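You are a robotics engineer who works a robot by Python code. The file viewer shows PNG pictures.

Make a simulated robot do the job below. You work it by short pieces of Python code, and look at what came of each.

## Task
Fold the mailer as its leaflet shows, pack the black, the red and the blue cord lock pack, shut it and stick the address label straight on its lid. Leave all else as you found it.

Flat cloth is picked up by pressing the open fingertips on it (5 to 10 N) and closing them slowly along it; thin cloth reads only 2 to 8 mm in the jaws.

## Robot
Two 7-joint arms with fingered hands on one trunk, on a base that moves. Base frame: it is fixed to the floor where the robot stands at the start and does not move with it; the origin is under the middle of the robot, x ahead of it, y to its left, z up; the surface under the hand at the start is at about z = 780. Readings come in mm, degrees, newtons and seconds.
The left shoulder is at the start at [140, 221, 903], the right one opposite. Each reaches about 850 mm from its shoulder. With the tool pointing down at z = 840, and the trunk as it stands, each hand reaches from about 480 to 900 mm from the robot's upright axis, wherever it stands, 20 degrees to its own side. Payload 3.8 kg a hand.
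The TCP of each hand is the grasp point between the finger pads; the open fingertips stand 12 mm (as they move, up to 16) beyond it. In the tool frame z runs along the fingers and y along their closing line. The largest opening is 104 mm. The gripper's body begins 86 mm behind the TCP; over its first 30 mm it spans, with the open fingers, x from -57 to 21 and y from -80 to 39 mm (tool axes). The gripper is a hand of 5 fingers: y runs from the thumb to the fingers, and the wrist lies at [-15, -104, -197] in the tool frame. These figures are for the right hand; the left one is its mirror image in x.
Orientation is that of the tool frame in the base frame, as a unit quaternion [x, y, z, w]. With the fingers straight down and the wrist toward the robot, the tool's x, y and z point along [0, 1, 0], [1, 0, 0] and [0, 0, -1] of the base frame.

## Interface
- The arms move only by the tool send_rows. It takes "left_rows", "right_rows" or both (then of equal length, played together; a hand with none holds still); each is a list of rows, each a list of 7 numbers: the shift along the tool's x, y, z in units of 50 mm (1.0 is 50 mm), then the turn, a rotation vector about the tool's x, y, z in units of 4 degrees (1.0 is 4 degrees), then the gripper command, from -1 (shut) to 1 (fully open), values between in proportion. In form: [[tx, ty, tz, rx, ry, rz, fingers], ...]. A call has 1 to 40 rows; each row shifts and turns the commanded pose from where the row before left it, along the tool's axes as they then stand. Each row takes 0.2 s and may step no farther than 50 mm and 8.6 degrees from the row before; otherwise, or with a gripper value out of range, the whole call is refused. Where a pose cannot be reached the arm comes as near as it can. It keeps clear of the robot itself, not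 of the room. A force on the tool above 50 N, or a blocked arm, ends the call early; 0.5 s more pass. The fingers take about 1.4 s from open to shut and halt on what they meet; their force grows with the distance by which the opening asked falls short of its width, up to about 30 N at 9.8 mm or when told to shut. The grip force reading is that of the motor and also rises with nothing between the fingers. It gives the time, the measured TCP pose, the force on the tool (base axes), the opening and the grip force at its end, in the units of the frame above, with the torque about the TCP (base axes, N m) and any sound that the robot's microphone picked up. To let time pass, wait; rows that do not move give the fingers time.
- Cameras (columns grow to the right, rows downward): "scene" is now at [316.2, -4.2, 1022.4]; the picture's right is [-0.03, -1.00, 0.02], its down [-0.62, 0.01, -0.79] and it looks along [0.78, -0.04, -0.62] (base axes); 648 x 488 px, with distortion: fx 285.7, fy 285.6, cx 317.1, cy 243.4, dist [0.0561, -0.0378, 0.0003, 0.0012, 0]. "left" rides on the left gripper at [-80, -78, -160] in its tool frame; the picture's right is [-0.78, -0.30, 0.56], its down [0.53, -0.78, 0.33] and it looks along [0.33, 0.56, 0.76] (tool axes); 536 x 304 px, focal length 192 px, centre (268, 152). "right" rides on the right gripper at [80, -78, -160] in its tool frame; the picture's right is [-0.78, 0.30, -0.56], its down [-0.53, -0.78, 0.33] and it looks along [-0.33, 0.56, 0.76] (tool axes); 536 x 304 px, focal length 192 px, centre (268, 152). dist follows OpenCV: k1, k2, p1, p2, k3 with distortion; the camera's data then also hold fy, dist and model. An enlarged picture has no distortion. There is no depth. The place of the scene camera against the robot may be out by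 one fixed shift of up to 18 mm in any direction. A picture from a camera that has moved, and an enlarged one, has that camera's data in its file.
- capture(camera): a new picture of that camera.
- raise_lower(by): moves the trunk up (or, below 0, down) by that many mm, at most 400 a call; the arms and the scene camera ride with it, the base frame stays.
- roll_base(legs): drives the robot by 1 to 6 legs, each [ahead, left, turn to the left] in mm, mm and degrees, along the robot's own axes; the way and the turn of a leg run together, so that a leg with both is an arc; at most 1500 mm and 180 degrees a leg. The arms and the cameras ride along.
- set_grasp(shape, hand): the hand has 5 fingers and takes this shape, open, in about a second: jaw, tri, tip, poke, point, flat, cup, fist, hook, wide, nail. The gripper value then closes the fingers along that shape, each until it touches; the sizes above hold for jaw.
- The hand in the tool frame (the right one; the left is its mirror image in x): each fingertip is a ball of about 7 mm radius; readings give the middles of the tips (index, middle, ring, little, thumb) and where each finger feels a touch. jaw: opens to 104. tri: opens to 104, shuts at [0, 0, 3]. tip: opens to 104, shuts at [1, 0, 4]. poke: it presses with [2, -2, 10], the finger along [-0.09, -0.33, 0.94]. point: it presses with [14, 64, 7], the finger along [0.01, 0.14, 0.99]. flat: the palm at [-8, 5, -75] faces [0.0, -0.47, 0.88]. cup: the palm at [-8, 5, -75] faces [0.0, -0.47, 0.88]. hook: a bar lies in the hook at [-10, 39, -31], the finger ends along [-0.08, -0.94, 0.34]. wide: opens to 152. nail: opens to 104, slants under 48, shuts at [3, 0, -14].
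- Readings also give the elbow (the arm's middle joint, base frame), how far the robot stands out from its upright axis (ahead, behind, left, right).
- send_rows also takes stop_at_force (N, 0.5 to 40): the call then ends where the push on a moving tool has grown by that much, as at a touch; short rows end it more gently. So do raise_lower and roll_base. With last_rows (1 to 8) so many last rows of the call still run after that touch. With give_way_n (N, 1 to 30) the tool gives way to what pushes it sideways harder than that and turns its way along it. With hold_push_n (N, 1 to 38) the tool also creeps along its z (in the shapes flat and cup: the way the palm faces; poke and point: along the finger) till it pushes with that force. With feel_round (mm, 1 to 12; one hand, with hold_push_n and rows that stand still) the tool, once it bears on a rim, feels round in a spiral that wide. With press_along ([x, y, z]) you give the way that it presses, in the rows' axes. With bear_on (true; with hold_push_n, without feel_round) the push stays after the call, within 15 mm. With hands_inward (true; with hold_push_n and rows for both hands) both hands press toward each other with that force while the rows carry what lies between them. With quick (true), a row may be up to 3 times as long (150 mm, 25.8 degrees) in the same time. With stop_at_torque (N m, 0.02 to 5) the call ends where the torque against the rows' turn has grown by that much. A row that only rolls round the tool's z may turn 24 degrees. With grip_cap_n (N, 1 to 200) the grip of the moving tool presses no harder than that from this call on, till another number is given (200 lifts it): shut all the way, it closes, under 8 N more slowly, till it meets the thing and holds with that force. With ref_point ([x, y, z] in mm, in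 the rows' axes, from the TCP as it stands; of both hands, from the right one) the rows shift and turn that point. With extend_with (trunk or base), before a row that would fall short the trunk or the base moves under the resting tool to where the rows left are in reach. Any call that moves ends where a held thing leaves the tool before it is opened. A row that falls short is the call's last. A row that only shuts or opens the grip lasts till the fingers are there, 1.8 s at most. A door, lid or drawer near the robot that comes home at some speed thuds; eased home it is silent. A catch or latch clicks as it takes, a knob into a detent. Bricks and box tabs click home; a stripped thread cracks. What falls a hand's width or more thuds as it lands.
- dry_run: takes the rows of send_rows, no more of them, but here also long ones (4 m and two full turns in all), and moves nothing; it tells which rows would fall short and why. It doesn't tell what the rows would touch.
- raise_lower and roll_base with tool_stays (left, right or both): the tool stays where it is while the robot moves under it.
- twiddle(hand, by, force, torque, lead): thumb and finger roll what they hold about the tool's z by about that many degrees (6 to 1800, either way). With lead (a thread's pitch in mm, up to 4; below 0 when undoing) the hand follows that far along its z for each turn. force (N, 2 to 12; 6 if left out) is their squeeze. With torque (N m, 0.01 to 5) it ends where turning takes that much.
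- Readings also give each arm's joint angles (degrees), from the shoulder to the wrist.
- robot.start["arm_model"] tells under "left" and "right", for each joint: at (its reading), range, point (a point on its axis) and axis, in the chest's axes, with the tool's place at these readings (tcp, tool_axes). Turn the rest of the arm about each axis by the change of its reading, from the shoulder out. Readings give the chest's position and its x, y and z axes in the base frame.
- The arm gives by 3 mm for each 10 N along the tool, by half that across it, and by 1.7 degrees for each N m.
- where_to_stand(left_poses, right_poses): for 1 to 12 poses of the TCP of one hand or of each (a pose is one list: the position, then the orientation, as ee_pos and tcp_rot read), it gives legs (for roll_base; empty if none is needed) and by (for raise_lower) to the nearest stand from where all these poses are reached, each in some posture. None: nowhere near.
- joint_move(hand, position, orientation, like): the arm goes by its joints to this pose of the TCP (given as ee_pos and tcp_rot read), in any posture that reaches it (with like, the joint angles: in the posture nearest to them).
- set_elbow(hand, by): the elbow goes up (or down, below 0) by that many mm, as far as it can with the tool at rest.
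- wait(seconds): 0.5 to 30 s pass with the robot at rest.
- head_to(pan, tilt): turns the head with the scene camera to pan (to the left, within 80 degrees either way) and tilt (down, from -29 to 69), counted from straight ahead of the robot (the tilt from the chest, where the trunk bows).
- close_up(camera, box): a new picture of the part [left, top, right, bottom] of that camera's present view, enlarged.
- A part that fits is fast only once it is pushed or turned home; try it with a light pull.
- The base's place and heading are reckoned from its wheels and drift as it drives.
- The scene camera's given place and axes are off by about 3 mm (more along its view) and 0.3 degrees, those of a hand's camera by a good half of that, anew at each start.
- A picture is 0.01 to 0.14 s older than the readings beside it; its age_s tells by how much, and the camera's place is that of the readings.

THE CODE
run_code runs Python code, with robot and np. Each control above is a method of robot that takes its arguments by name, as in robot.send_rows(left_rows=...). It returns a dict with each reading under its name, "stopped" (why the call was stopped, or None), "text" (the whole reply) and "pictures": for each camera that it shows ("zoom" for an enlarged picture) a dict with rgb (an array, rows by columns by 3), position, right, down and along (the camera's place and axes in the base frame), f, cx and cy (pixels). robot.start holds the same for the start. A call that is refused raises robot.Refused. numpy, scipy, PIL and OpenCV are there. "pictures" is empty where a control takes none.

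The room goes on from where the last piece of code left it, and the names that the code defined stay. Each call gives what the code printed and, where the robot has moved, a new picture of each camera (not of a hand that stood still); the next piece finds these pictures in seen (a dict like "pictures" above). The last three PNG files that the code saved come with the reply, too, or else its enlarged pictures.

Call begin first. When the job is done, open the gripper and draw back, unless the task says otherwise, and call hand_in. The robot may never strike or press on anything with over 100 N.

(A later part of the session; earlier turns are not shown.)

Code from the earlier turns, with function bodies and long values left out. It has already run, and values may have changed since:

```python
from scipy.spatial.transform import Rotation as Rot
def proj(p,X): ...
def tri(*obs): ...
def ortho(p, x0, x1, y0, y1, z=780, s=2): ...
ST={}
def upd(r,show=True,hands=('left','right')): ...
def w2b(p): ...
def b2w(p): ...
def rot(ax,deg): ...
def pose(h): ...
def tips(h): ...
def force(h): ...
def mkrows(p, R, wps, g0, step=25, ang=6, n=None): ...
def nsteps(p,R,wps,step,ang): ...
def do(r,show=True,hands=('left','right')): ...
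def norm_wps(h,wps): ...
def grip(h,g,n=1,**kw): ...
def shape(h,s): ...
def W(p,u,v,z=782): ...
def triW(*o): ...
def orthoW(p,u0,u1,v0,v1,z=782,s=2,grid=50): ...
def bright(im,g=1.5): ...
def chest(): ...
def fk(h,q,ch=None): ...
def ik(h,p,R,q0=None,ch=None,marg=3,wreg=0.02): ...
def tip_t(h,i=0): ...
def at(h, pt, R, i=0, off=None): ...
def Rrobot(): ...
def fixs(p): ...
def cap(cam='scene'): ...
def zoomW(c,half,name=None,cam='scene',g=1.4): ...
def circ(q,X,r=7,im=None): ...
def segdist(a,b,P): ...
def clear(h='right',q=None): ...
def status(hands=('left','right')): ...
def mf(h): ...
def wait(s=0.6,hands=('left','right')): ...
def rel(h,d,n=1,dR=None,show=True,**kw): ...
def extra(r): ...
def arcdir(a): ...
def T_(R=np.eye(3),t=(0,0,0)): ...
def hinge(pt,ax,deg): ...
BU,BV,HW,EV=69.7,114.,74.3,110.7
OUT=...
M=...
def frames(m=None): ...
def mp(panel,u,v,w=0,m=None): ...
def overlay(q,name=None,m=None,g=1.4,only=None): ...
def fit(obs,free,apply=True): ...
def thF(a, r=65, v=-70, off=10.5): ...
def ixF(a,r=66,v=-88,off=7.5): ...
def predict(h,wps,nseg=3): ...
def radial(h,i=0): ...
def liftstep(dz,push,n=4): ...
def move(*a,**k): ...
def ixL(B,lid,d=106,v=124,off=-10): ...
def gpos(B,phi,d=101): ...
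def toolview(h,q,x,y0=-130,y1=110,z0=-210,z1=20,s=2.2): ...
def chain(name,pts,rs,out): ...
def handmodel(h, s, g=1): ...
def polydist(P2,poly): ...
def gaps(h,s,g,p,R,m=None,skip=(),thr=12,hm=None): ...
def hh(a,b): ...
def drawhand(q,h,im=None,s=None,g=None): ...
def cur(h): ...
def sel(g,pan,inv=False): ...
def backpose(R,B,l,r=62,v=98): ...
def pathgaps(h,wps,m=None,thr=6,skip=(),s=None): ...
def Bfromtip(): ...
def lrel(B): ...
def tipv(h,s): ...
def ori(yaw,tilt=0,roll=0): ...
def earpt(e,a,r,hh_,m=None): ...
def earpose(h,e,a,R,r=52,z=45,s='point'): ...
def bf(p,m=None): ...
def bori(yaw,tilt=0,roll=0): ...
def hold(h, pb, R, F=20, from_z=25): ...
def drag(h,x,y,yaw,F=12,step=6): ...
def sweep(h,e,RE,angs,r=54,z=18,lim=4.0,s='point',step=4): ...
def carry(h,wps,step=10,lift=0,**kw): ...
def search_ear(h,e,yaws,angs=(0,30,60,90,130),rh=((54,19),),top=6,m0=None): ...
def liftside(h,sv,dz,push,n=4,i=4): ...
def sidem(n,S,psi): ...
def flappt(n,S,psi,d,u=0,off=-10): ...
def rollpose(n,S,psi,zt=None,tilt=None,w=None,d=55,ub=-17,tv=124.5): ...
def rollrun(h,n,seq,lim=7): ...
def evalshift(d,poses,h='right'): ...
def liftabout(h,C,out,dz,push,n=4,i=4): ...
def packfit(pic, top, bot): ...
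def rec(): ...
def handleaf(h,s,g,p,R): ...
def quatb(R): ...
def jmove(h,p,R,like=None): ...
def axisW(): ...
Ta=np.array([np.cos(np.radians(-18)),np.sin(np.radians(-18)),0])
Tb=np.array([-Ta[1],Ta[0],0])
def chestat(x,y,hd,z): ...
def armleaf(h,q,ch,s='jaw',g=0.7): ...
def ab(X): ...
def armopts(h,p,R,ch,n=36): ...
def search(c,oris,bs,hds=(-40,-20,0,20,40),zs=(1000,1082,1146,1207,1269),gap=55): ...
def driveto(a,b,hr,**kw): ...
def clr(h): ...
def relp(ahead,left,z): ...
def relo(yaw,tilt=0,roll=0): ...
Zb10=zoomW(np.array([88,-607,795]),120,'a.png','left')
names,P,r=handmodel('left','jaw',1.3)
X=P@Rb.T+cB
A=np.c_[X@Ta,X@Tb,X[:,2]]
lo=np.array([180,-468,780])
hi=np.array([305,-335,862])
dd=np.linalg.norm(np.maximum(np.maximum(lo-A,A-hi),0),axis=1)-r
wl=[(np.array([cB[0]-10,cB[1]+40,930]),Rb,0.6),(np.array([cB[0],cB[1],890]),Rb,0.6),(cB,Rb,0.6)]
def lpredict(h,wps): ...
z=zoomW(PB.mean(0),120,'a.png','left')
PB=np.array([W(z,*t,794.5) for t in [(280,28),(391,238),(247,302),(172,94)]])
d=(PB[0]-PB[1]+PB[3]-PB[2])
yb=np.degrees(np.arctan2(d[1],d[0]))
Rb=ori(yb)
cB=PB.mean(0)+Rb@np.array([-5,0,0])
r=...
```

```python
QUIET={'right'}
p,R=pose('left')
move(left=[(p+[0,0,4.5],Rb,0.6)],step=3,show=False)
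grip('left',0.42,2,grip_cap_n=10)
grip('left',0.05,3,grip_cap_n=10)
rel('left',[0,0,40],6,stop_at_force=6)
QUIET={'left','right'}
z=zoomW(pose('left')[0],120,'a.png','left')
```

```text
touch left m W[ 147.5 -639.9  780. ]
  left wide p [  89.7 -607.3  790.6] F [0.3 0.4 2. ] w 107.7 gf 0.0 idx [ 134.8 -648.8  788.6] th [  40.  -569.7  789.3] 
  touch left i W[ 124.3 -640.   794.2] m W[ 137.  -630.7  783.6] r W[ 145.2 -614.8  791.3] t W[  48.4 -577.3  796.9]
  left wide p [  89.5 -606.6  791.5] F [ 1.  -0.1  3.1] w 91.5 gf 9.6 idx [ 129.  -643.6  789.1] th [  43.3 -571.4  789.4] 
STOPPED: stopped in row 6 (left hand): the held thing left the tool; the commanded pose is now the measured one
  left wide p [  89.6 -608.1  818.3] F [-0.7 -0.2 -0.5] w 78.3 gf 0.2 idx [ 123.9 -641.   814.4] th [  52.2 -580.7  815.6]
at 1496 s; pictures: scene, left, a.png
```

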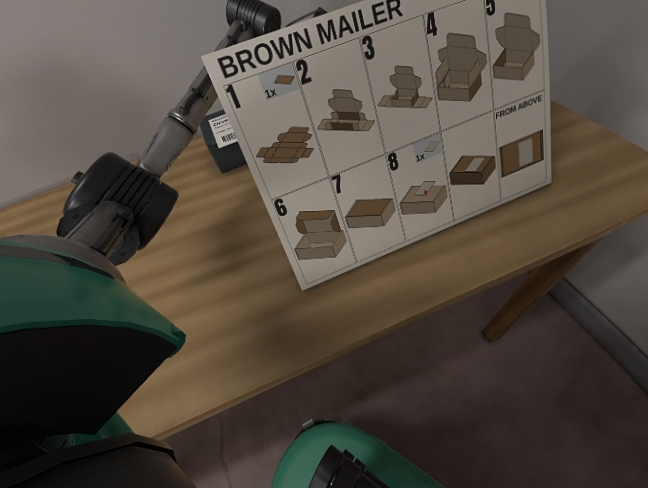

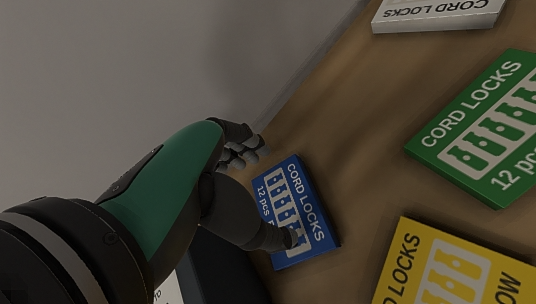

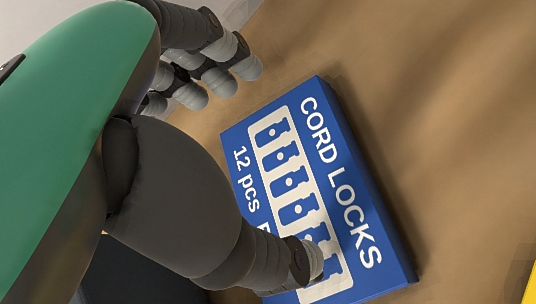

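```python
def dispgap(h,s,g,p,R):
    names,P,r=handmodel(h,s,g); X=P@R.T+p; A=np.c_[X@Ta,X@Tb,X[:,2]]
    lo=np.array([180,-468,780]);hi=np.array([305,-335,863])
    dd=np.linalg.norm(np.maximum(np.maximum(lo-A,A-hi),0),axis=1)-r; return round(dd.min()),str(names[dd.argmin()])
PB=np.array([W(z,*t,794.5) for t in [(315,75),(408,283),(219,134)]]); print(np.round(PB,1),[ab(x) for x in PB])
cP=(PB[1]+PB[2])/2; d=PB[0]-PB[1]; yb=np.degrees(np.arctan2(d[1],d[0])); print(cP,ab(cP),yb)
q0=np.array(ST['left_joint angles'])
for a,b in [(275,-546),(268,-565),(260,-575)]:
  for yr,g in [(15,1),(25,1),(-65,0.55),(-75,0.55),(-85,0.55)]:
    R=ori(yr-18); p=Ta*a+Tb*b+[0,0,792]+R@[-5,0,0]; q,e1,e2=ik('left',p,R,q0); c,pts=armleaf('left',q,None)
    print(a,b,yr,'err',e1+e2,'leaf',round(c),'disp',dispgap('left','jaw',g,p,R),np.round(q).astype(int),ab(pts[3]))
```

```text
[[ 100.5 -651.8  794.5]
 [  21.1 -589.1  794.5]
 [ 141.5 -600.5  794.5]] [(297, -589, 794), (202, -554, 794), (320, -527, 794)]
[  81.3 -594.8  794.5] (261, -541, 794) -38.32902713580897
275 -546 15 err 0.0 leaf 44 disp (20, 'l') [ 72  42 -32  62  16 -91  68] (-20, -303, 926)
275 -546 25 err 0.0 leaf 24 disp (11, 'l') [ 76  39 -34  56  13 -95  75] (-23, -325, 934)
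275 -546 -65 err 0.0 leaf 94 disp (26, 't') [ 63  51 -17  60  62 -71 -23] (-14, -248, 923)
275 -546 -75 err 0.0 leaf 80 disp (22, 't') [ 67  48 -15  53  65 -75 -38] (-13, -264, 929)
275 -546 -85 err 0.0 leaf 60 disp (20, 't') [ 73  45 -14  43  66 -80 -53] (-11, -286, 942)
268 -565 15 err 0.0 leaf 30 disp (38, 'l') [ 74  39 -33  60  15 -92  69] (-23, -319, 928)
268 -565 25 err 0.0 leaf 8 disp (29, 'l') [ 78  36 -35  53  12 -95  76] (-27, -341, 938)
268 -565 -65 err 0.0 leaf 85 disp (45, 't') [ 65  49 -19  60  61 -70 -22] (-14, -259, 923)
268 -565 -75 err 0.0 leaf 71 disp (41, 't') [ 69  46 -17  53  64 -74 -36] (-14, -275, 929)
268 -565 -85 err 0.0 leaf 51 disp (39, 't') [ 74  43 -15  43  65 -79 -51] (-12, -295, 942)
260 -575 15 err 0.0 leaf 24 disp (46, 'l') [ 75  38 -34  60  15 -92  69] (-26, -325, 927)
260 -575 25 err 0.0 leaf 2 disp (39, 'l') [ 78  35 -35  53  11 -96  77] (-30, -347, 937)
260 -575 -65 err 0.0 leaf 83 disp (54, 'wrist') [ 65  49 -20  61  60 -70 -20] (-15, -261, 922)
260 -575 -75 err 0.0 leaf 70 disp (51, 't') [ 68  46 -17  54  64 -74 -34] (-15, -276, 926)
260 -575 -85 err 0.0 leaf 51 disp (49, 't') [ 73  43 -16  45  65 -78 -49] (-14, -296, 938)
at 1496 s; pictures: none, as the robot has not moved
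```

```python
Rb=ori(yb); cB=cP+Rb@np.array([-5,0,0])
grip('left',0.58,3)
move(left=[(np.array([cB[0],cB[1],815]),Rb,0.58)],step=6,stop_at_force=3,show=False)
move(left=[(np.array([cB[0],cB[1],791.5]),Rb,0.58)],step=4,stop_at_force=3)
QUIET={'right'}
grip('left',0.42,2,grip_cap_n=6)
grip('left',0.1,3,grip_cap_n=6)
R2=ori(8-18); c2=Ta*262+Tb*(-555); p2=c2+R2@[-5,0,0]; p2[2]=pose('left')[0][2]+0.5
move(left=[(p2,R2,0.1)],step=4,ang=3,stop_at_force=5); print(clr('left'))
QUIET={'left','right'}
grip('left',0.58,3)
rel('left',[0,0,50],6,stop_at_force=4)
z=zoomW(c2+[0,0,795],120,'a.png','left')
```

```text
left wide p [  89.7 -607.9  818.5] F [-0.6 -0.4 -0.2] w 119.8 gf 0.0 idx [ 139.4 -652.8  820.5] th [  34.9 -567.5  822.1] 
  left wide p [  77.  -598.9  793.2] F [-0.3 -0.1  0.3] w 119.8 gf 0.2 idx [ 125.5 -645.   794.9] th [  23.3 -557.1  797.1] 
  left wide p [  77.1 -598.7  793.1] F [-0.1  0.3  0.5] w 105.7 gf 0.0 idx [ 119.7 -640.7  790.8] th [  28.5 -560.4  792.4] 
  touch left i W[ 111.5 -634.9  795.8] r W[ 133.9 -607.6  793.4] t W[  37.4 -569.1  796.2]
  left wide p [  77.  -598.7  793.6] F [ 0.3 -0.4  0.9] w 98.7 gf 6.0 idx [ 117.4 -638.6  790.5] th [  32.1 -562.9  792. ] 
  touch left i W[ 126.  -629.   795.6] r W[ 131.7 -595.   791.5] t W[  28.  -605.6  795.7]
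  left wide p [  78.  -613.2  793.8] F [-0.  -0.6  0.5] w 98.1 gf 5.8 idx [ 132.6 -629.   791. ] th [  21.5 -603.3  791.9] 
{'hand': 125, 'part': 'wrist_tip', 'upper': 55, 'fore': 48, 'elbow': (-21, -293, 918)}
  left wide p [  78.1 -613.7  793.4] F [0.9 0.3 0. ] w 121.5 gf 0.0 idx [ 142.8 -630.7  794.8] th [  11.2 -602.9  796.4] 
  left wide p [  77.4 -614.3  842.2] F [ 0.1 -0.6 -0.5] w 121.5 gf 0.0 idx [ 142.  -631.3  843.6] th [  10.4 -603.5  845.2]
at 1509 s; pictures: scene, left, a.png
```

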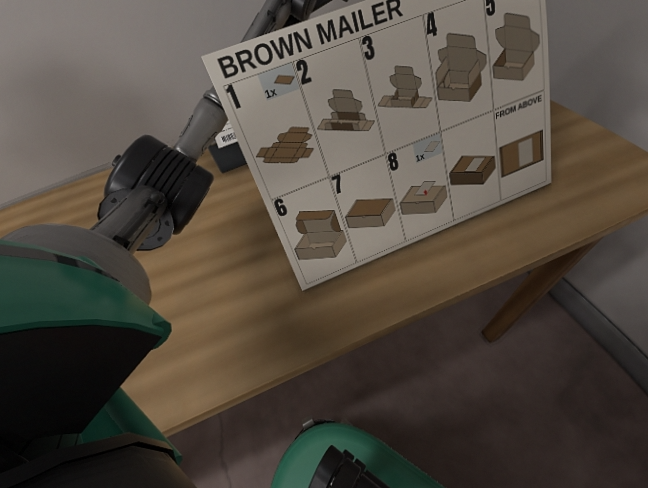

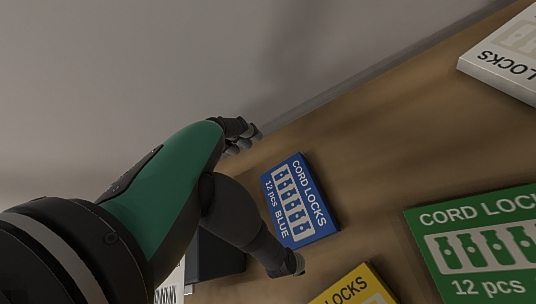

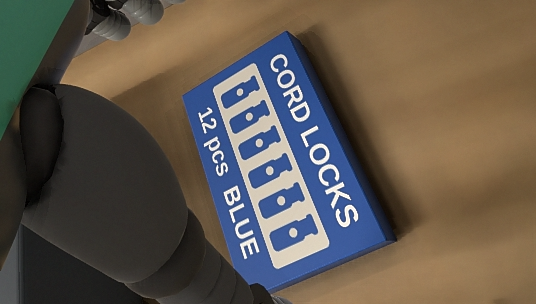

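```python
PB=np.array([W(z,*t,794.5) for t in [(286,31),(385,240),(182,95)]]); print(np.round(PB,1),[ab(x) for x in PB])
cP=(PB[1]+PB[2])/2; d=PB[0]-PB[1]; yb=np.degrees(np.arctan2(d[1],d[0])); print(cP,ab(cP),yb)
Rb=ori(yb-90); cB=cP+Rb@np.array([-5,0,0]); g84=84/52-1
shape('left','jaw'); grip('left',g84,2)
wl=[(np.array([cB[0],cB[1],850]),Rb,g84)]
print(lpredict('left',wl),dispgap('left','jaw',g84,cB,Rb))
move(left=wl+[(np.array([cB[0],cB[1],790]),Rb,g84)],step=10,dry=True)
move(left=wl,step=10,ang=5,stop_at_force=4); print(clr('left'))
move(left=[(np.array([cB[0],cB[1],822]),Rb,g84)],step=8,stop_at_force=3); print(clr('left'))
z=zoomW(cP,120,'a.png','left')
```

```text
[[ 119.9 -648.2  794.5]
 [  21.8 -630.2  794.5]
 [ 132.1 -584.1  794.5]] [(314, -579, 794), (215, -593, 794), (306, -515, 794)]
[  76.9 -607.2  794.5] (261, -554, 794) -10.390829523304411
  left jaw p [  77.3 -614.4  841.8] F [-0.2  0.  -0.3] w 83.0 gf 0.1 idx [ 124.6 -629.1  837.2] th [  28.1 -606.4  839. ] 
(60, array([ 74.,  45.,  -9.,  53.,  60., -86., -44.])) (27, 't')
every row is in reach
left fingertips at the last pose, as now bent (base frame): [[908.0, -101.0, 787.0], [924.0, -95.0, 787.0], [939.0, -90.0, 791.0], [954.0, -84.0, 806.0], [878.0, -7.0, 788.0]]
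  left jaw p [  70.1 -606.1  850. ] F [ 0.3 -0.1 -0.3] w 83.5 gf 0.0 idx [  54.7 -653.1  845.5] th [  79.  -557.   847.1] 
{'hand': 146, 'part': 'cam_tip', 'upper': 74, 'fore': 84, 'elbow': (-4, -270, 957)}
  left jaw p [  73.4 -606.5  821.8] F [ 0.7  0.2 -0.4] w 83.5 gf 0.2 idx [  58.1 -653.7  817.3] th [  82.  -557.5  818.9] 
{'hand': 155, 'part': 'cam_tip', 'upper': 75, 'fore': 88, 'elbow': (-7, -269, 947)}
at 1518 s; pictures: scene, left, a.png
```

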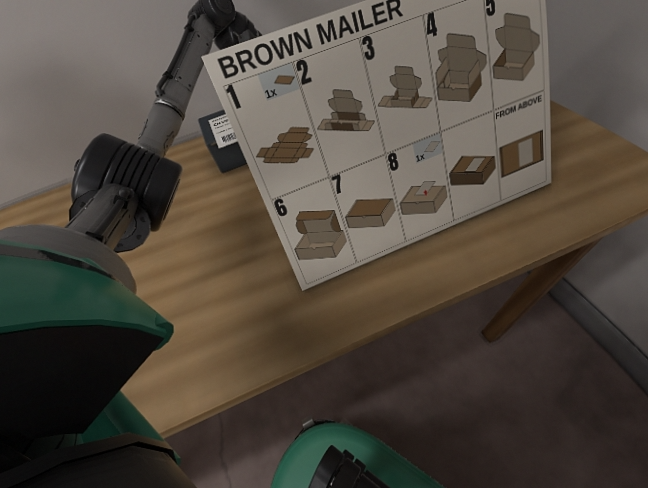

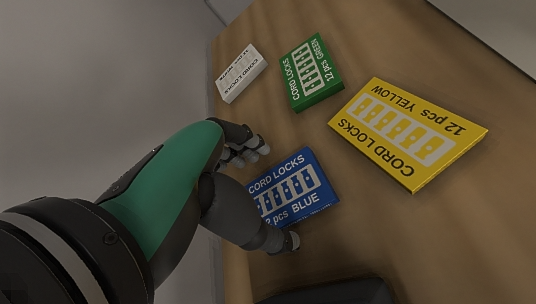

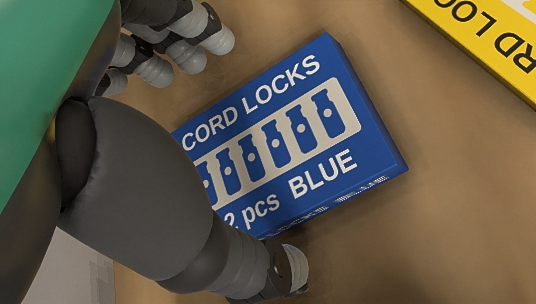

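```python
print([np.round(W(z,*px,794.5),1) for px in [(326,31),(400,163)]],cB)
r=move(left=[(np.array([cB[0],cB[1],798]),Rb,g84)],step=5,stop_at_force=3,show=False)
r=move(left=[(np.array([cB[0],cB[1],789]),Rb,g84)],step=1.5,stop_at_force=2.5)
QUIET={'right'}
rel('left',[0,0,0.7],1,show=False)
grip('left',-0.2,3,grip_cap_n=10)
rel('left',[0,0,50],6,stop_at_force=6)
QUIET={'left','right'}
z=zoomW(pose('left')[0],110,'a.png','left')
```

```text
[array([  23. , -634.7,  794.5]), array([  33.9, -568.9,  794.5])] [  72.  -606.3  794.5]
STOPPED: stopped in row 7 (left hand): the force on the tool changed by as much as was asked; the commanded pose now lies on the row's line, as far along as the tool got
  left jaw p [  71.1 -606.6  792.2] F [0.6 0.7 1.3] w 83.4 gf 0.0 idx [  56.  -653.7  787.7] th [  79.7 -557.5  789.2] 
  touch left m W[  71.1 -656.9  779.7]
  touch left i W[  60.3 -638.5  788.2] m W[  77.3 -641.5  788.9] r W[  95.3 -643.3  791.5] t W[  78.2 -574.5  789.9]
  left jaw p [  72.8 -607.1  792.4] F [ 0.7  0.  -0.5] w 59.9 gf 9.8 idx [  60.1 -643.9  788.4] th [  79.7 -569.2  789.6] 
  touch left i W[  60.  -637.   837.6] m W[  77.1 -640.   836.7] r W[  93.1 -641.8  841.7] t W[  77.8 -573.1  837.3]
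  left jaw p [  72.  -605.9  841.1] F [-0.8  0.5 -0.8] w 60.1 gf 9.6 idx [  59.3 -642.7  837.1] th [  79.  -568.   838.3]
at 1525 s; pictures: scene, left, a.png
```

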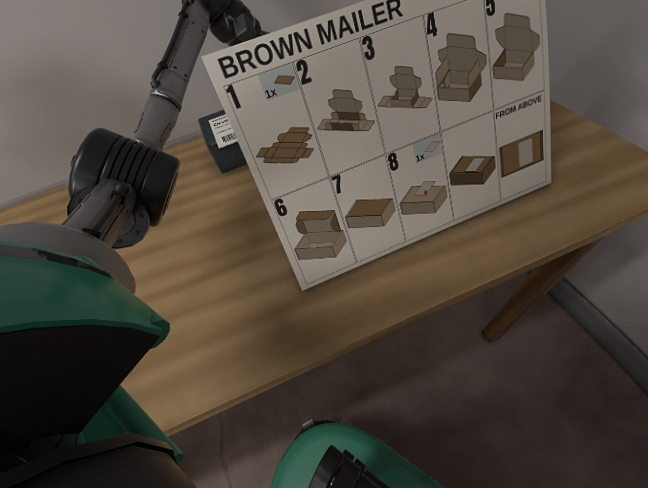

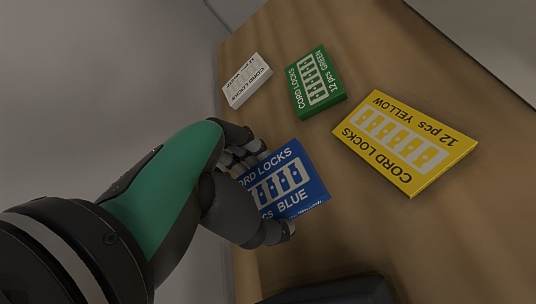

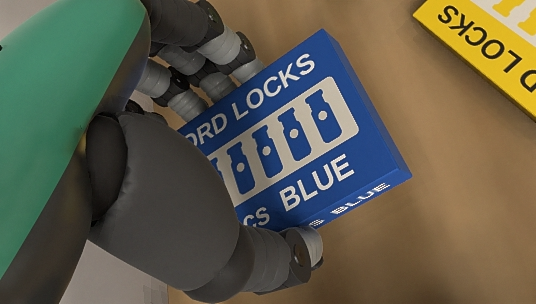

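```python
p,R=pose('left')
move(left=[(np.array([p[0],p[1],915]),R)],step=15,stop_at_force=4,show=False); print(clr('left'))
move(left=[(np.array([70,-460,935.]),ori(-70)),(np.array([40,-335,975.]),ori(-55))],step=20,stop_at_force=4,show=False); print(clr('left'))
for k in range(2):
    r=do(robot.raise_lower(by=100,stop_at_force=6),False); print(r.get('stopped'),clr('left'),chest()[0][2])
driveto(-595,-290,-56)
status()
```

```text
{'hand': 147, 'part': 'cam_tip', 'upper': 56, 'fore': 63, 'elbow': (0, -287, 990)}
{'hand': 99, 'part': 'cam_tip', 'upper': 202, 'fore': 171, 'elbow': (-71, -86, 912)}
None {'hand': 162, 'part': 't', 'upper': 237, 'fore': 210, 'elbow': (-76, -94, 1012)} 1152.2
None {'hand': 199, 'part': 't_tip', 'upper': 254, 'fore': 254, 'elbow': (-82, -99, 1111)} 1251.2
axis (-595, -295, 0) hr -55.8 None
  left jaw p [ -29.7 -313.3 1177.2] F [ 0.3 -0.2  0.3] w 59.4 gf 10.1 idx [ -13.1 -348.4 1172.3] th [ -52.8 -282.6 1173.8] 
  right jaw p [-780.9 -584.6 1171.5] F [ 0.3 -0.1  0.5] w 76.4 gf 0.1 idx [-770.  -628.  1167.6] th [-785.7 -539.3 1168.6] clr 527
at 1556 s; pictures: scene, right, left
```

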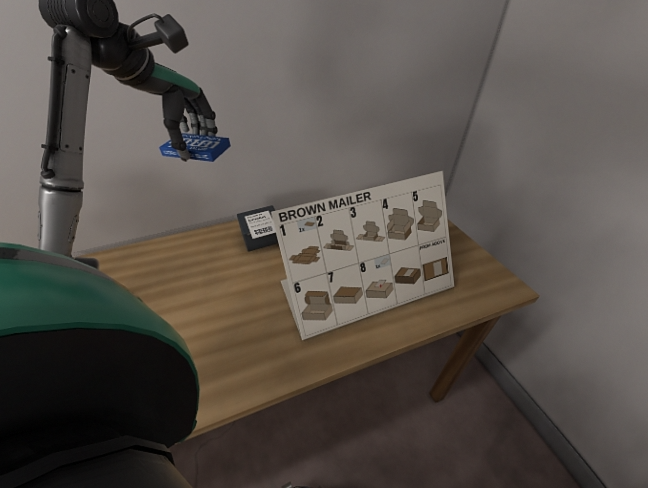

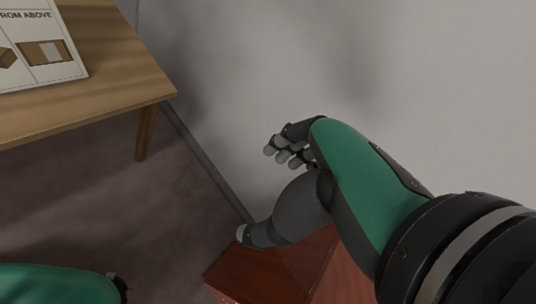

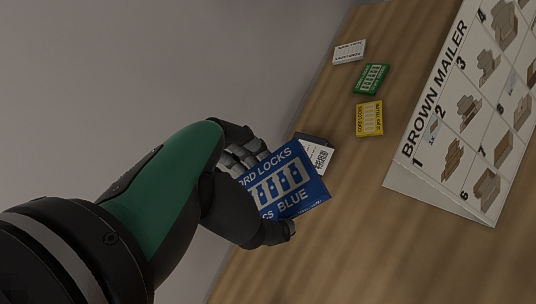

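```python
driveto(-595,-290,10)
driveto(-580,90,10)
do(robot.head_to(pan=0,tilt=40),False)
status(); print(clr('left'),clr('right'))
z=zoomW(bf([0,0,60]),190,'a.png','scene'); overlay(z,'b.png')
```

```text
axis (-594, -285, 0) hr 11.6 None
axis (-577, 82, 0) hr 9.7 None
  left jaw p [ -62.2  729.5 1178.2] F [0.6 0.3 0.5] w 59.4 gf 10.1 idx [ -25.   729.9 1173.9] th [ -99.8  721.4 1174.9] 
  right jaw p [-132.7  -67.3 1170.7] F [ 0.6 -0.3 -0.2] w 76.4 gf 0.2 idx [ -88.7  -75.6 1167. ] th [-175.8  -52.6 1167.6] clr 281
{'hand': 1029, 'part': 'cam_tip', 'upper': 868, 'fore': 1055, 'elbow': (-568, 560, 1112)} {'hand': 285, 'part': 'l_tip', 'upper': 276, 'fore': 296, 'elbow': (-332, -340, 1155)}
at 1564 s; pictures: scene, right, left, a.png, b.png
```

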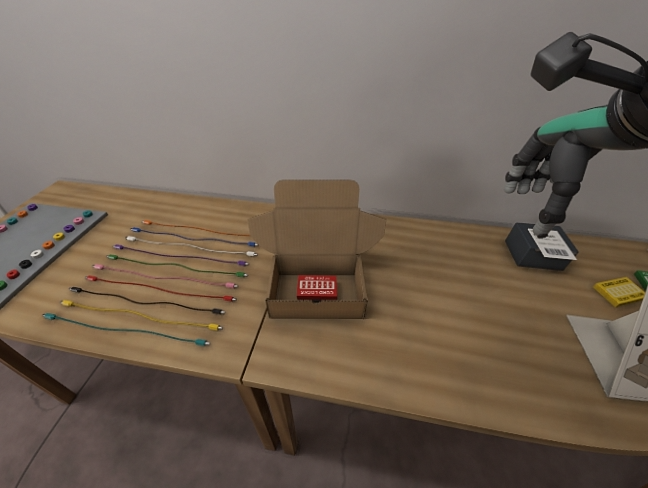

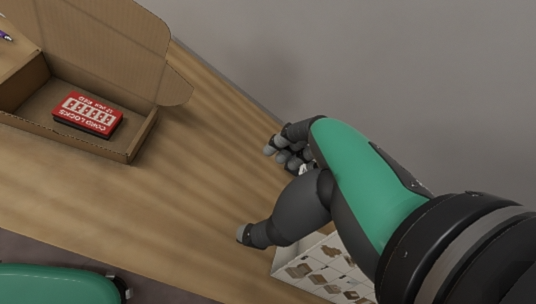

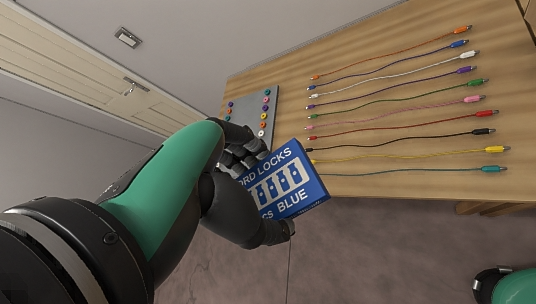

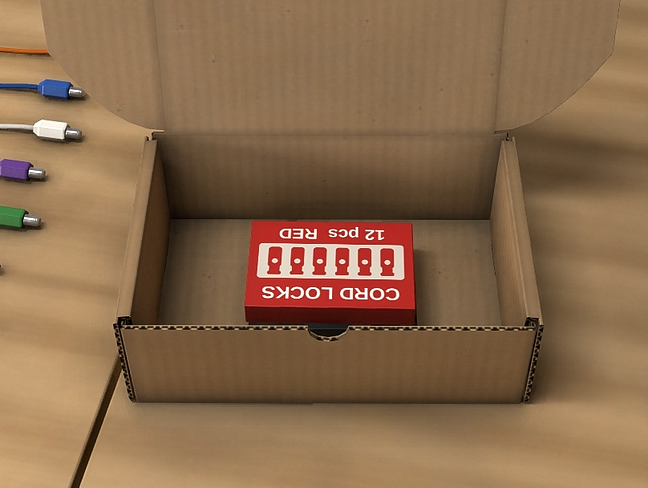

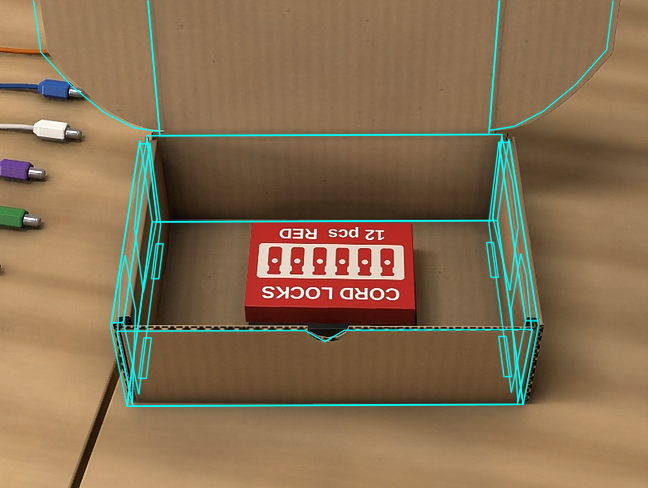

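```python
fit([(z,'base',(-BU,BV),(131,402)),(z,'base',(-BU,-BV),(528,402))],['x','y','yaw'])
move(left=[(np.array([-50,380,1170.]),bori(0))],step=25,stop_at_force=5,show=False)
do(robot.raise_lower(by=-170),False); do(robot.head_to(pan=0,tilt=28),False)
status(); print(ST['left_joint angles'],b2w(ST['left_elbow']),ST['right_joint angles'],b2w(ST['right_elbow']),chest()[0])
zl=zoomW(bf([0,0,30]),150,'a.png','left'); overlay(zl,'b.png')
```

```text
{'x': 59.1, 'y': 174.1, 'yaw': -8.5} err [0.5 0.5]
  left jaw p [-48.6 380.  999.6] F [0.3 0.7 0.4] w 59.4 gf 10.1 idx [-13.1 368.6 995.5] th [-86.8 384.1 996.1] 
  right jaw p [-132.4  -66.8 1002.3] F [-0.4 -0.2  1.1] w 76.4 gf 0.0 idx [-88.4 -75.3 998.6] th [-175.5  -52.   999.2] clr 167
[68.1, 48.9, -23.9, 134.2, 59.2, -115.3, 52.3] [-204.   645.6  973.5] [58.1, 58.9, -10.7, 137.1, 62.4, -115.0, 53.7] [-388.1 -238.6  979.5] [-485.4  247.2 1076.3]
at 1583 s; pictures: scene, right, left, a.png, b.png
```

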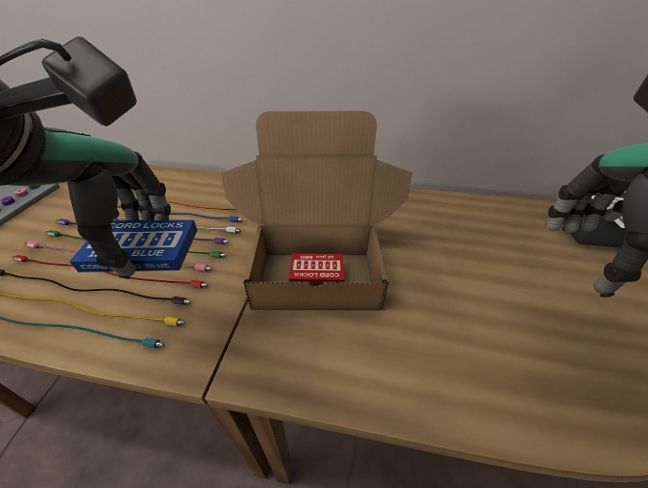

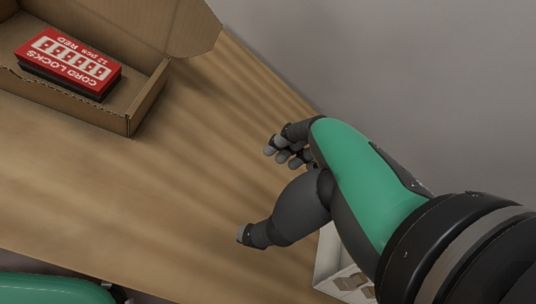

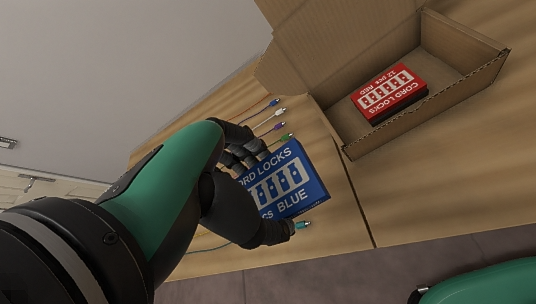

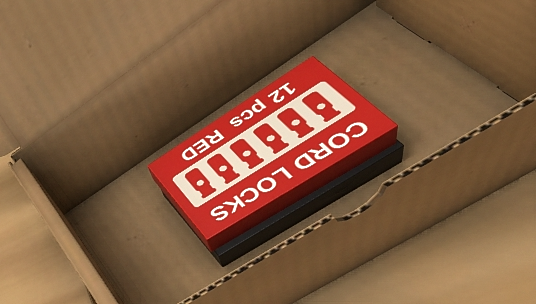

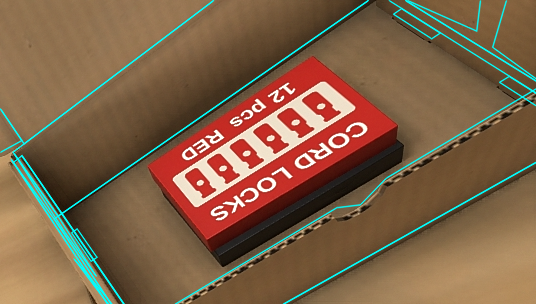

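```python
PK=np.array([W(zl,*t,812) for t in [(148,166),(314,55),(398,126),(206,241)]]); Bi=np.linalg.inv(frames()['base'])
print(np.round([(Bi@np.r_[x,1])[:3] for x in PK],1))
ck=PK.mean(0); Rp=bori(0); pp=np.array([ck[0],ck[1],826])+Rp@np.array([-5,-1,0])
wp=[(pp+[-25,0,120],Rp),(pp+[0,0,70],Rp)]
print(pathgaps('left',[(a,b,0.17) for a,b in wp+[(pp,Rp)]],thr=12),gaps('left','jaw',0.45,pp,Rp,thr=12))
move(left=wp+[(pp,Rp)],step=20,dry=True)
move(left=wp,step=20,stop_at_force=5,show=False); print(b2w(ST['left_elbow']))
move(left=[(pp+[0,0,8],Rp)],step=10,stop_at_force=3,show=False)
r=move(left=[(pp+[0,0,-6],Rp)],step=1.5,stop_at_force=2); print(b2w(ST['left_elbow']))
z=zoomW(bf([0,0,30]),130,'a.png','left')
```

```text
[[ 38.8  50.2  30. ]
 [ 37.  -50.8  30. ]
 [-29.3 -48.4  30. ]
 [-27.2  52.7  30. ]]
{} {'m/B': 10.1, 'm/lid': 10.0}
every row is in reach
left fingertips at the last pose, as now bent (base frame): [[513.0, 607.0, 821.0], [506.0, 623.0, 822.0], [500.0, 637.0, 825.0], [490.0, 651.0, 837.0], [442.0, 582.0, 822.0]]
[-132.2  502.9  998.6]
STOPPED: stopped in row 7 (left hand): the force on the tool changed by as much as was asked; the commanded pose now lies on the row's line, as far along as the tool got
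  left jaw p [ 64.4 168.1 826.8] F [-0.6 -0.7  0.4] w 60.3 gf 10.0 idx [100.4 156.3 822.6] th [ 27.1 172.4 823.6] 
[-140.6  508.2  969.5]
at 1600 s; pictures: scene, left, a.png
```

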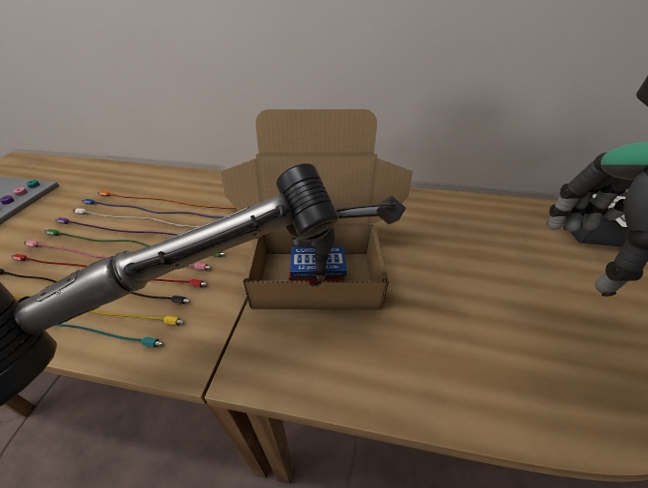

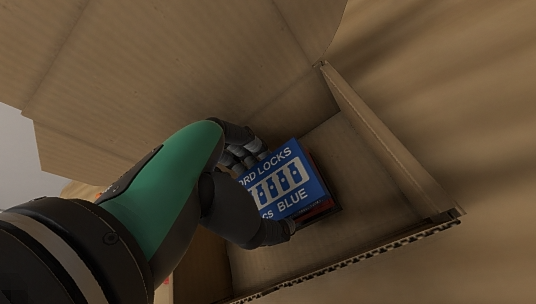

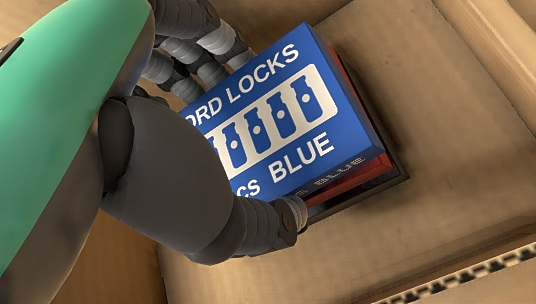

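```python
grip('left',0.45,3)
rel('left',[0,0,30],6,stop_at_force=4,show=False)
rel('left',[-15,0,80],8,stop_at_force=4,show=False)
move(left=[(np.array([-60,400,1000.]),bori(-10))],step=25,stop_at_force=5)
z=zoomW(bf([60,0,150]),230,'a.png','scene'); overlay(z,'b.png')
print({k:np.round(v,1).tolist() for k,v in OUT.items() if k in ('lid','tuck','wL','wR')})
```

```text
left jaw p [ 64.2 168.4 826.4] F [-0.3  0.2 -0.6] w 76.5 gf 0.1 idx [107.1 155.7 822.6] th [ 18.  174.6 821.9] 
  left jaw p [ -60.1  402.1 1001.3] F [-0.2  0.6 -0.7] w 76.7 gf 0.0 idx [-20.1 382.2 997.3] th [-104.5  416.3  996.9] 
{'lid': [[143.9, -102.5], [143.9, 102.5], [280.4, 102.5], [280.4, -102.5]], 'tuck': [[280.4, -98.0], [280.4, 98.0], [332.4, 98.0], [344.4, 92.0], [350.4, 80.0], [350.4, -80.0], [344.4, -92.0], [332.4, -98.0]], 'wL': [[146.9, 102.5], [149.9, 118.0], [160.9, 135.0], [179.9, 153.0], [203.9, 169.0], [251.9, 169.0], [275.4, 102.5]], 'wR': [[146.9, -102.5], [149.9, -118.0], [160.9, -135.0], [179.9, -153.0], [203.9, -169.0], [251.9, -169.0], [275.4, -102.5]]}
at 1618 s; pictures: scene, left, a.png, b.png
```

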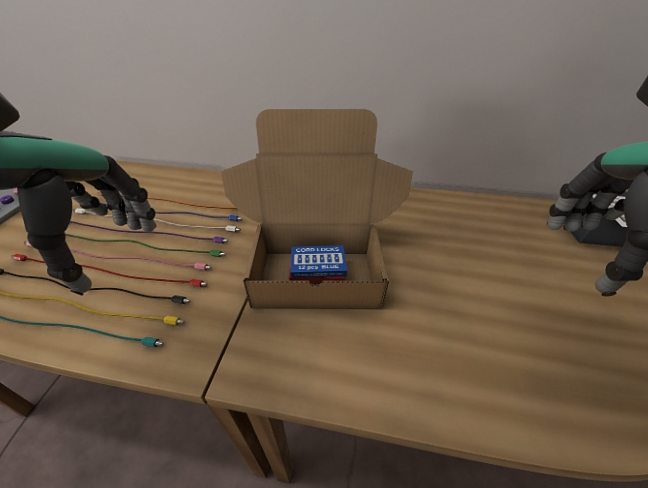

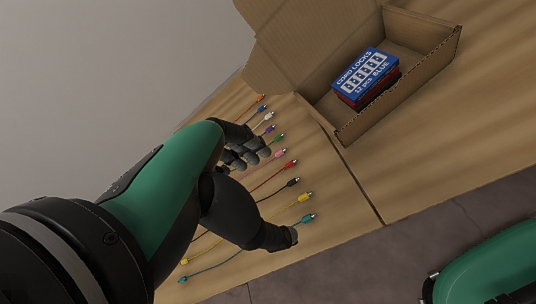

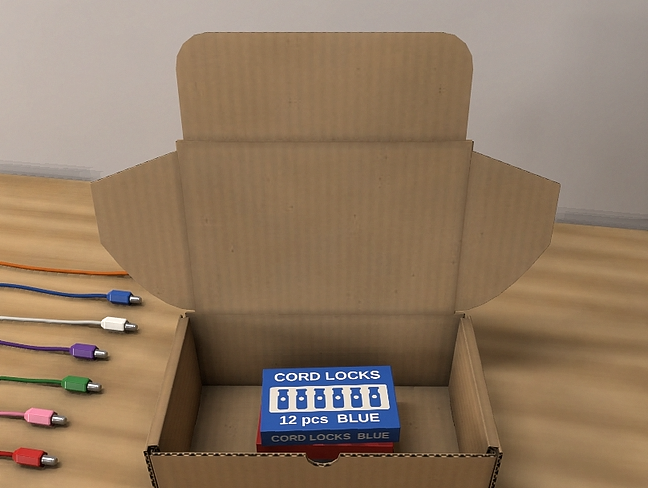

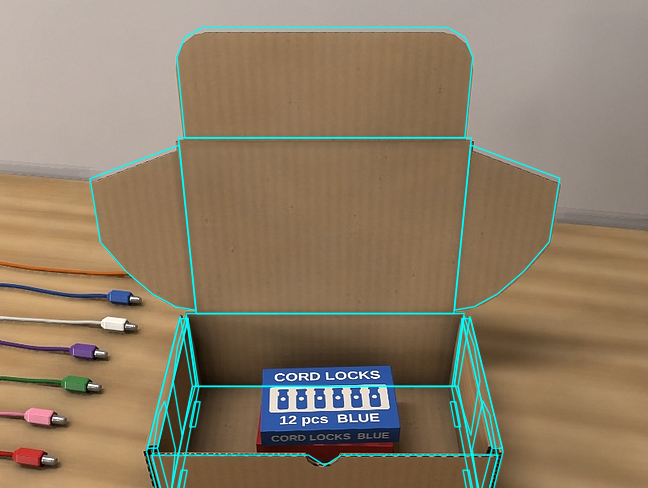

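```python
move(right=[(bf([-40,-270,190]),bori(55,-10))],left=[(bf([-40,270,190]),bori(-55,-10))],step=25,stop_at_force=5)
print(ST['left_joint angles'],ST['right_joint angles'],clr('right'))
zr=zoomW(bf([50,-40,150]),260,'a.png','right'); zl=zoomW(bf([50,40,150]),260,'b.png','left'); zs=zoomW(bf([60,0,150]),230,'c.png','scene')
```

```text
left jaw p [ 61.5 445.4 972.1] F [ 0.  -0.1 -0.1] w 76.7 gf 0.0 idx [ 75.8 403.  975.8] th [ 40.8 485.5 959.7] 
  right jaw p [-20.9 -86.3 971.9] F [-0.3 -1.5 -0.2] w 76.4 gf 0.0 idx [  5.3 -50.1 976. ] th [ -51.7 -118.3  961. ] clr 132
[68.9, 67.7, -33.5, 99.0, 104.1, -74.2, -30.1] [56.7, 52.7, -11.8, 100.6, 90.0, -87.2, -26.9] {'hand': 158, 'part': 'wrist_tip', 'upper': 149, 'fore': 142, 'elbow': (-283, -327, 954)}
at 1623 s; pictures: scene, right, left, a.png, b.png, c.png
```

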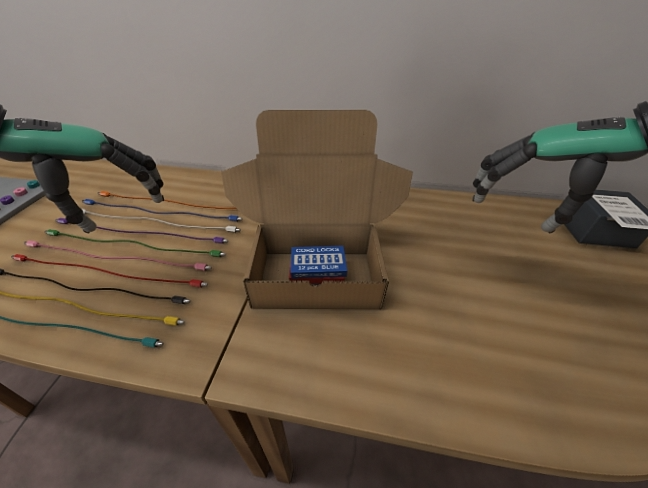

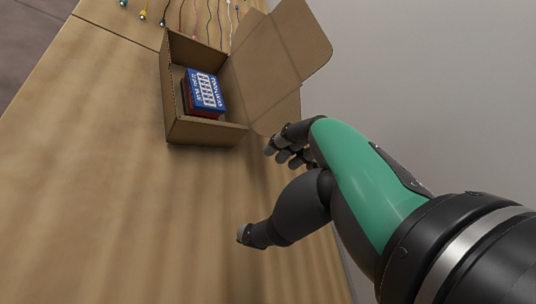

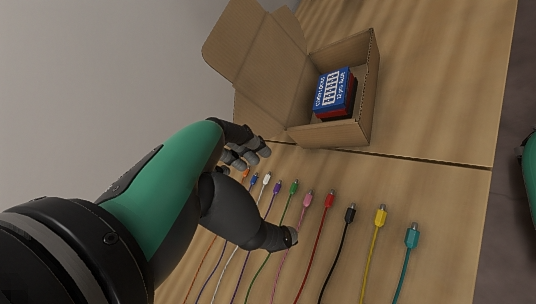

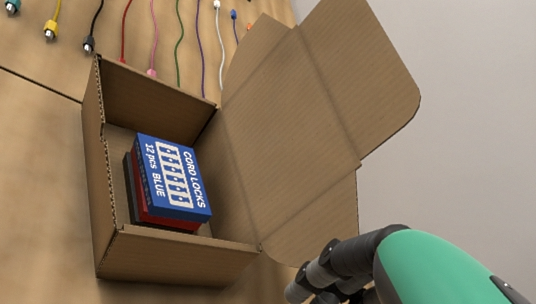

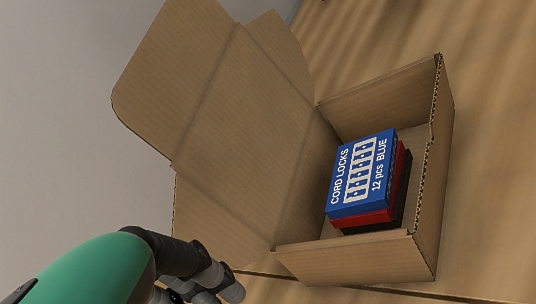

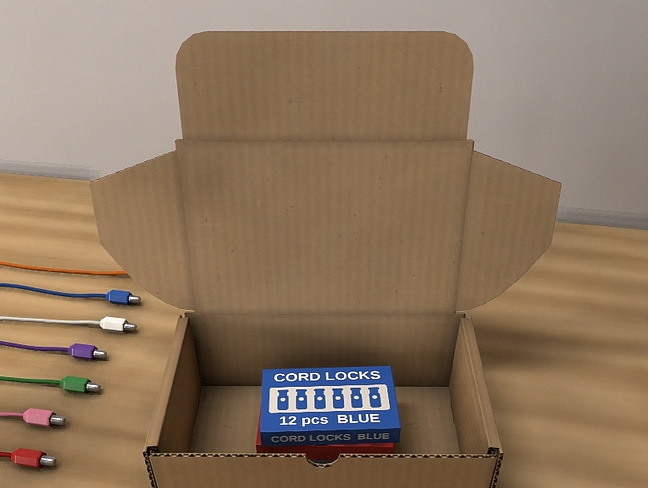

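```python
def tob(X): return (np.linalg.inv(frames()['base'])@np.r_[X,1])[:3]
pts={'lidTL':[(zr,297,24),(zl,170,165),(zs,175,139)],'lidTR':[(zr,362,165),(zl,241,22),(zs,474,140)],'wR':[(zl,273,9),(zs,561,182)],'wL':[(zr,263,12),(zs,89,181)],
'hL':[(zr,218,107),(zl,272,247),(zs,189,311)],'hR':[(zr,262,248),(zl,317,107),(zs,460,312)],'fL':[(zr,96,55),(zl,413,231),(zs,148,449)],'fR':[(zr,120,228),(zl,440,53),(zs,499,450)],
'blueFL':[(zr,136,133),(zl,326,212),(zs,262,369)],'blueFR':[(zr,211,215),(zl,393,127)]}
for k,o in pts.items():
    X,e=triW(*o); print(k,np.round(tob(X),1),np.round(e,1))
print(np.round([tob(mp('lid',280.4,102.5)),tob(mp('lid',143.9,102.5)),tob(mp('wL',251.9,169))],1))
```

```text
lidTL [ 97.2 104.3 208.7] [1.4 1.1 1.5]
lidTR [  94.2 -101.4  207.8] [0.8 2.2 2.2]
wR [  92.1 -168.3  177.6] [1.6 1.6]
wL [ 89.1 166.1 180.4] [1.2 1.2]
hL [ 71.2 108.9  77.6] [2.7 1.9 3.2]
hR [  71.5 -105.4   75.9] [0.5 2.6 2.4]
fL [-70.7 112.8  76.5] [2.1 0.9 2.2]
fR [ -72.3 -108.8   77.5] [1.1 2.2 2.7]
blueFL [ 2.9 55.2 59.6] [36.3 24.2 18.4]
blueFR [  1.3 -63.9  55.2] [25.8 25.8]
[[104.5 102.5 207.4]
 [ 76.2 102.5  73.9]
 [ 98.1 169.  179.7]]
at 1623 s; pictures: none, as the robot has not moved
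```

```python
M.update(B=89,lid=-9.5,F=90,wL=3,wR=3,tuck=0)
for n,sv in (('L',1),('R',-1)):
    OUT['w'+n]=np.array([[146.9,102.5],[149.9,118],[160.9,135],[179.9,153],[203.9,169],[249.5,169],[272,102.5]])*[1,sv]
def bracepose(h,tilt,w,v0=0,yaw=0,lidang=None,ztop=47):
    m=dict(M) if lidang is None else dict(M,lid=lidang); R=bori(yaw,tilt); g=w/52-1
    names,P,r=handmodel(h,'jaw',g); th=P[names=='t_tip'][-1]; T=frames(m)['lid']
    p=bf([0,v0,ztop+7.5])-R@th; X=P@R.T+p; L=(X-T[:3,3])@T[:3,:3]; d=L[:,2]-r; i=d.argmin()
    du=d[i]/(-(T[:3,2]@rot('z',M['yaw'])[:,0])); p=p+rot('z',M['yaw'])[:,0]*du
    return p,R,g,du,str(names[i]),L[i,0]-143.9
for tilt in (-40,-50,-55,-60,-65):
    for w in (60,75,90,100):
        p,R,g,du,nm,s=bracepose('left',tilt,w,lidang=-7)
        G=gaps('left','jaw',g,p,R,dict(M,lid=-5,tuck=105),thr=40); t=min([v for k,v in G.items() if k.endswith('tuck')]+[40]); f=min([v for k,v in G.items() if k.endswith('/F')]+[40]); tb=min([v for k,v in G.items() if k.endswith('table')]+[40])
        q,e1,e2=ik('left',p,R)
        print(tilt,w,'thumb u',round(du),nm,'s',round(s),'tuck',t,'F',f,'table',tb,e1+e2,np.round(q).astype(int),np.round(fk('left',q)[2][3]))
```

```text
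-40 60 thumb u 10 m_tip s 25 tuck 25.4 F 35.5 table 40 0.0 [ 52  20 -57 108 -23 -72  64] [-217.  511.  856.]
-40 75 thumb u 0 i_tip s 36 tuck 22.3 F 32.3 table 40 0.0 [ 52  21 -57 109 -23 -73  63] [-216.  512.  857.]
-40 90 thumb u -10 m_tip s 47 tuck 19.4 F 29.0 table 40 0.0 [ 52  21 -57 111 -22 -74  63] [-215.  513.  858.]
-40 100 thumb u -17 m_tip s 55 tuck 16.9 F 25.8 table 40 0.0 [ 53  21 -57 111 -22 -75  63] [-214.  514.  858.]
-50 60 thumb u 21 i_tip s 33 tuck 30.4 F 31.2 table 40 0.0 [ 51  22 -60 107 -36 -67  73] [-222.  519.  853.]
-50 75 thumb u 13 m_tip s 46 tuck 25.2 F 32.6 table 40 0.0 [ 47  20 -56 108 -37 -66  69] [-234.  512.  841.]
-50 90 thumb u 5 i_tip s 58 tuck 19.3 F 31.7 table 40 0.0 [ 47  20 -56 109 -37 -66  68] [-233.  513.  841.]
-50 100 thumb u -1 m_tip s 67 tuck 14.3 F 30.9 table 40 0.1 [ 50  22 -58 110 -36 -68  69] [-226.  518.  849.]
-55 60 thumb u 26 i_tip s 36 tuck 33.0 F 22.1 table 40 0.0 [ 45  20 -56 105 -46 -62  74] [-243.  511.  834.]
-55 75 thumb u 19 i_tip s 49 tuck 26.5 F 28.7 table 40 0.0 [ 46  20 -57 106 -45 -63  74] [-238.  514.  838.]
-55 90 thumb u 13 i_tip s 63 tuck 19.1 F 32.6 table 40 0.0 [ 49  22 -59 107 -43 -65  74] [-230.  519.  846.]
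-55 100 thumb u 8 i_tip s 72 tuck 13.2 F 32.8 table 40 0.0 [ 50  22 -60 108 -42 -66  75] [-226.  521.  850.]
-60 60 thumb u 32 i_tip s 39 tuck 35.4 F 12.6 table 40 0.0 [  33   11  -44  103  119   49 -109] [-294.  478.  800.]
-60 75 thumb u 27 m_tip s 53 tuck 27.9 F 18.9 table 40 0.0 [  34   11  -45  104  121   50 -109] [-290.  480.  802.]
-60 90 thumb u 21 i_tip s 67 tuck 18.9 F 25.3 table 40 0.0 [  34   11  -45  105  122   50 -111] [-291.  479.  801.]
-60 100 thumb u 17 m_tip s 76 tuck 12.5 F 29.7 table 40 0.1 [  30    7  -40  106  120   46 -116] [-310.  462.  793.]
-65 60 thumb u 38 i_tip s 41 tuck 37.9 F 2.8 table 29.6 0.0 [  27    4  -38  100  105   39 -103] [-325.  452.  788.]
-65 75 thumb u 34 m_tip s 55 tuck 29.1 F 8.5 table 36.4 0.0 [  28    5  -39  101  107   41 -105] [-320.  456.  789.]
-65 90 thumb u 29 m_tip s 70 tuck 18.9 F 14.5 table 40 0.0 [  29    6  -40  102  109   42 -106] [-315.  459.  791.]
-65 100 thumb u 27 i_tip s 79 tuck 12.1 F 18.6 table 40 0.0 [  29    7  -40  103  110   43 -107] [-311.  462.  792.]
at 1623 s; pictures: none, as the robot has not moved
```

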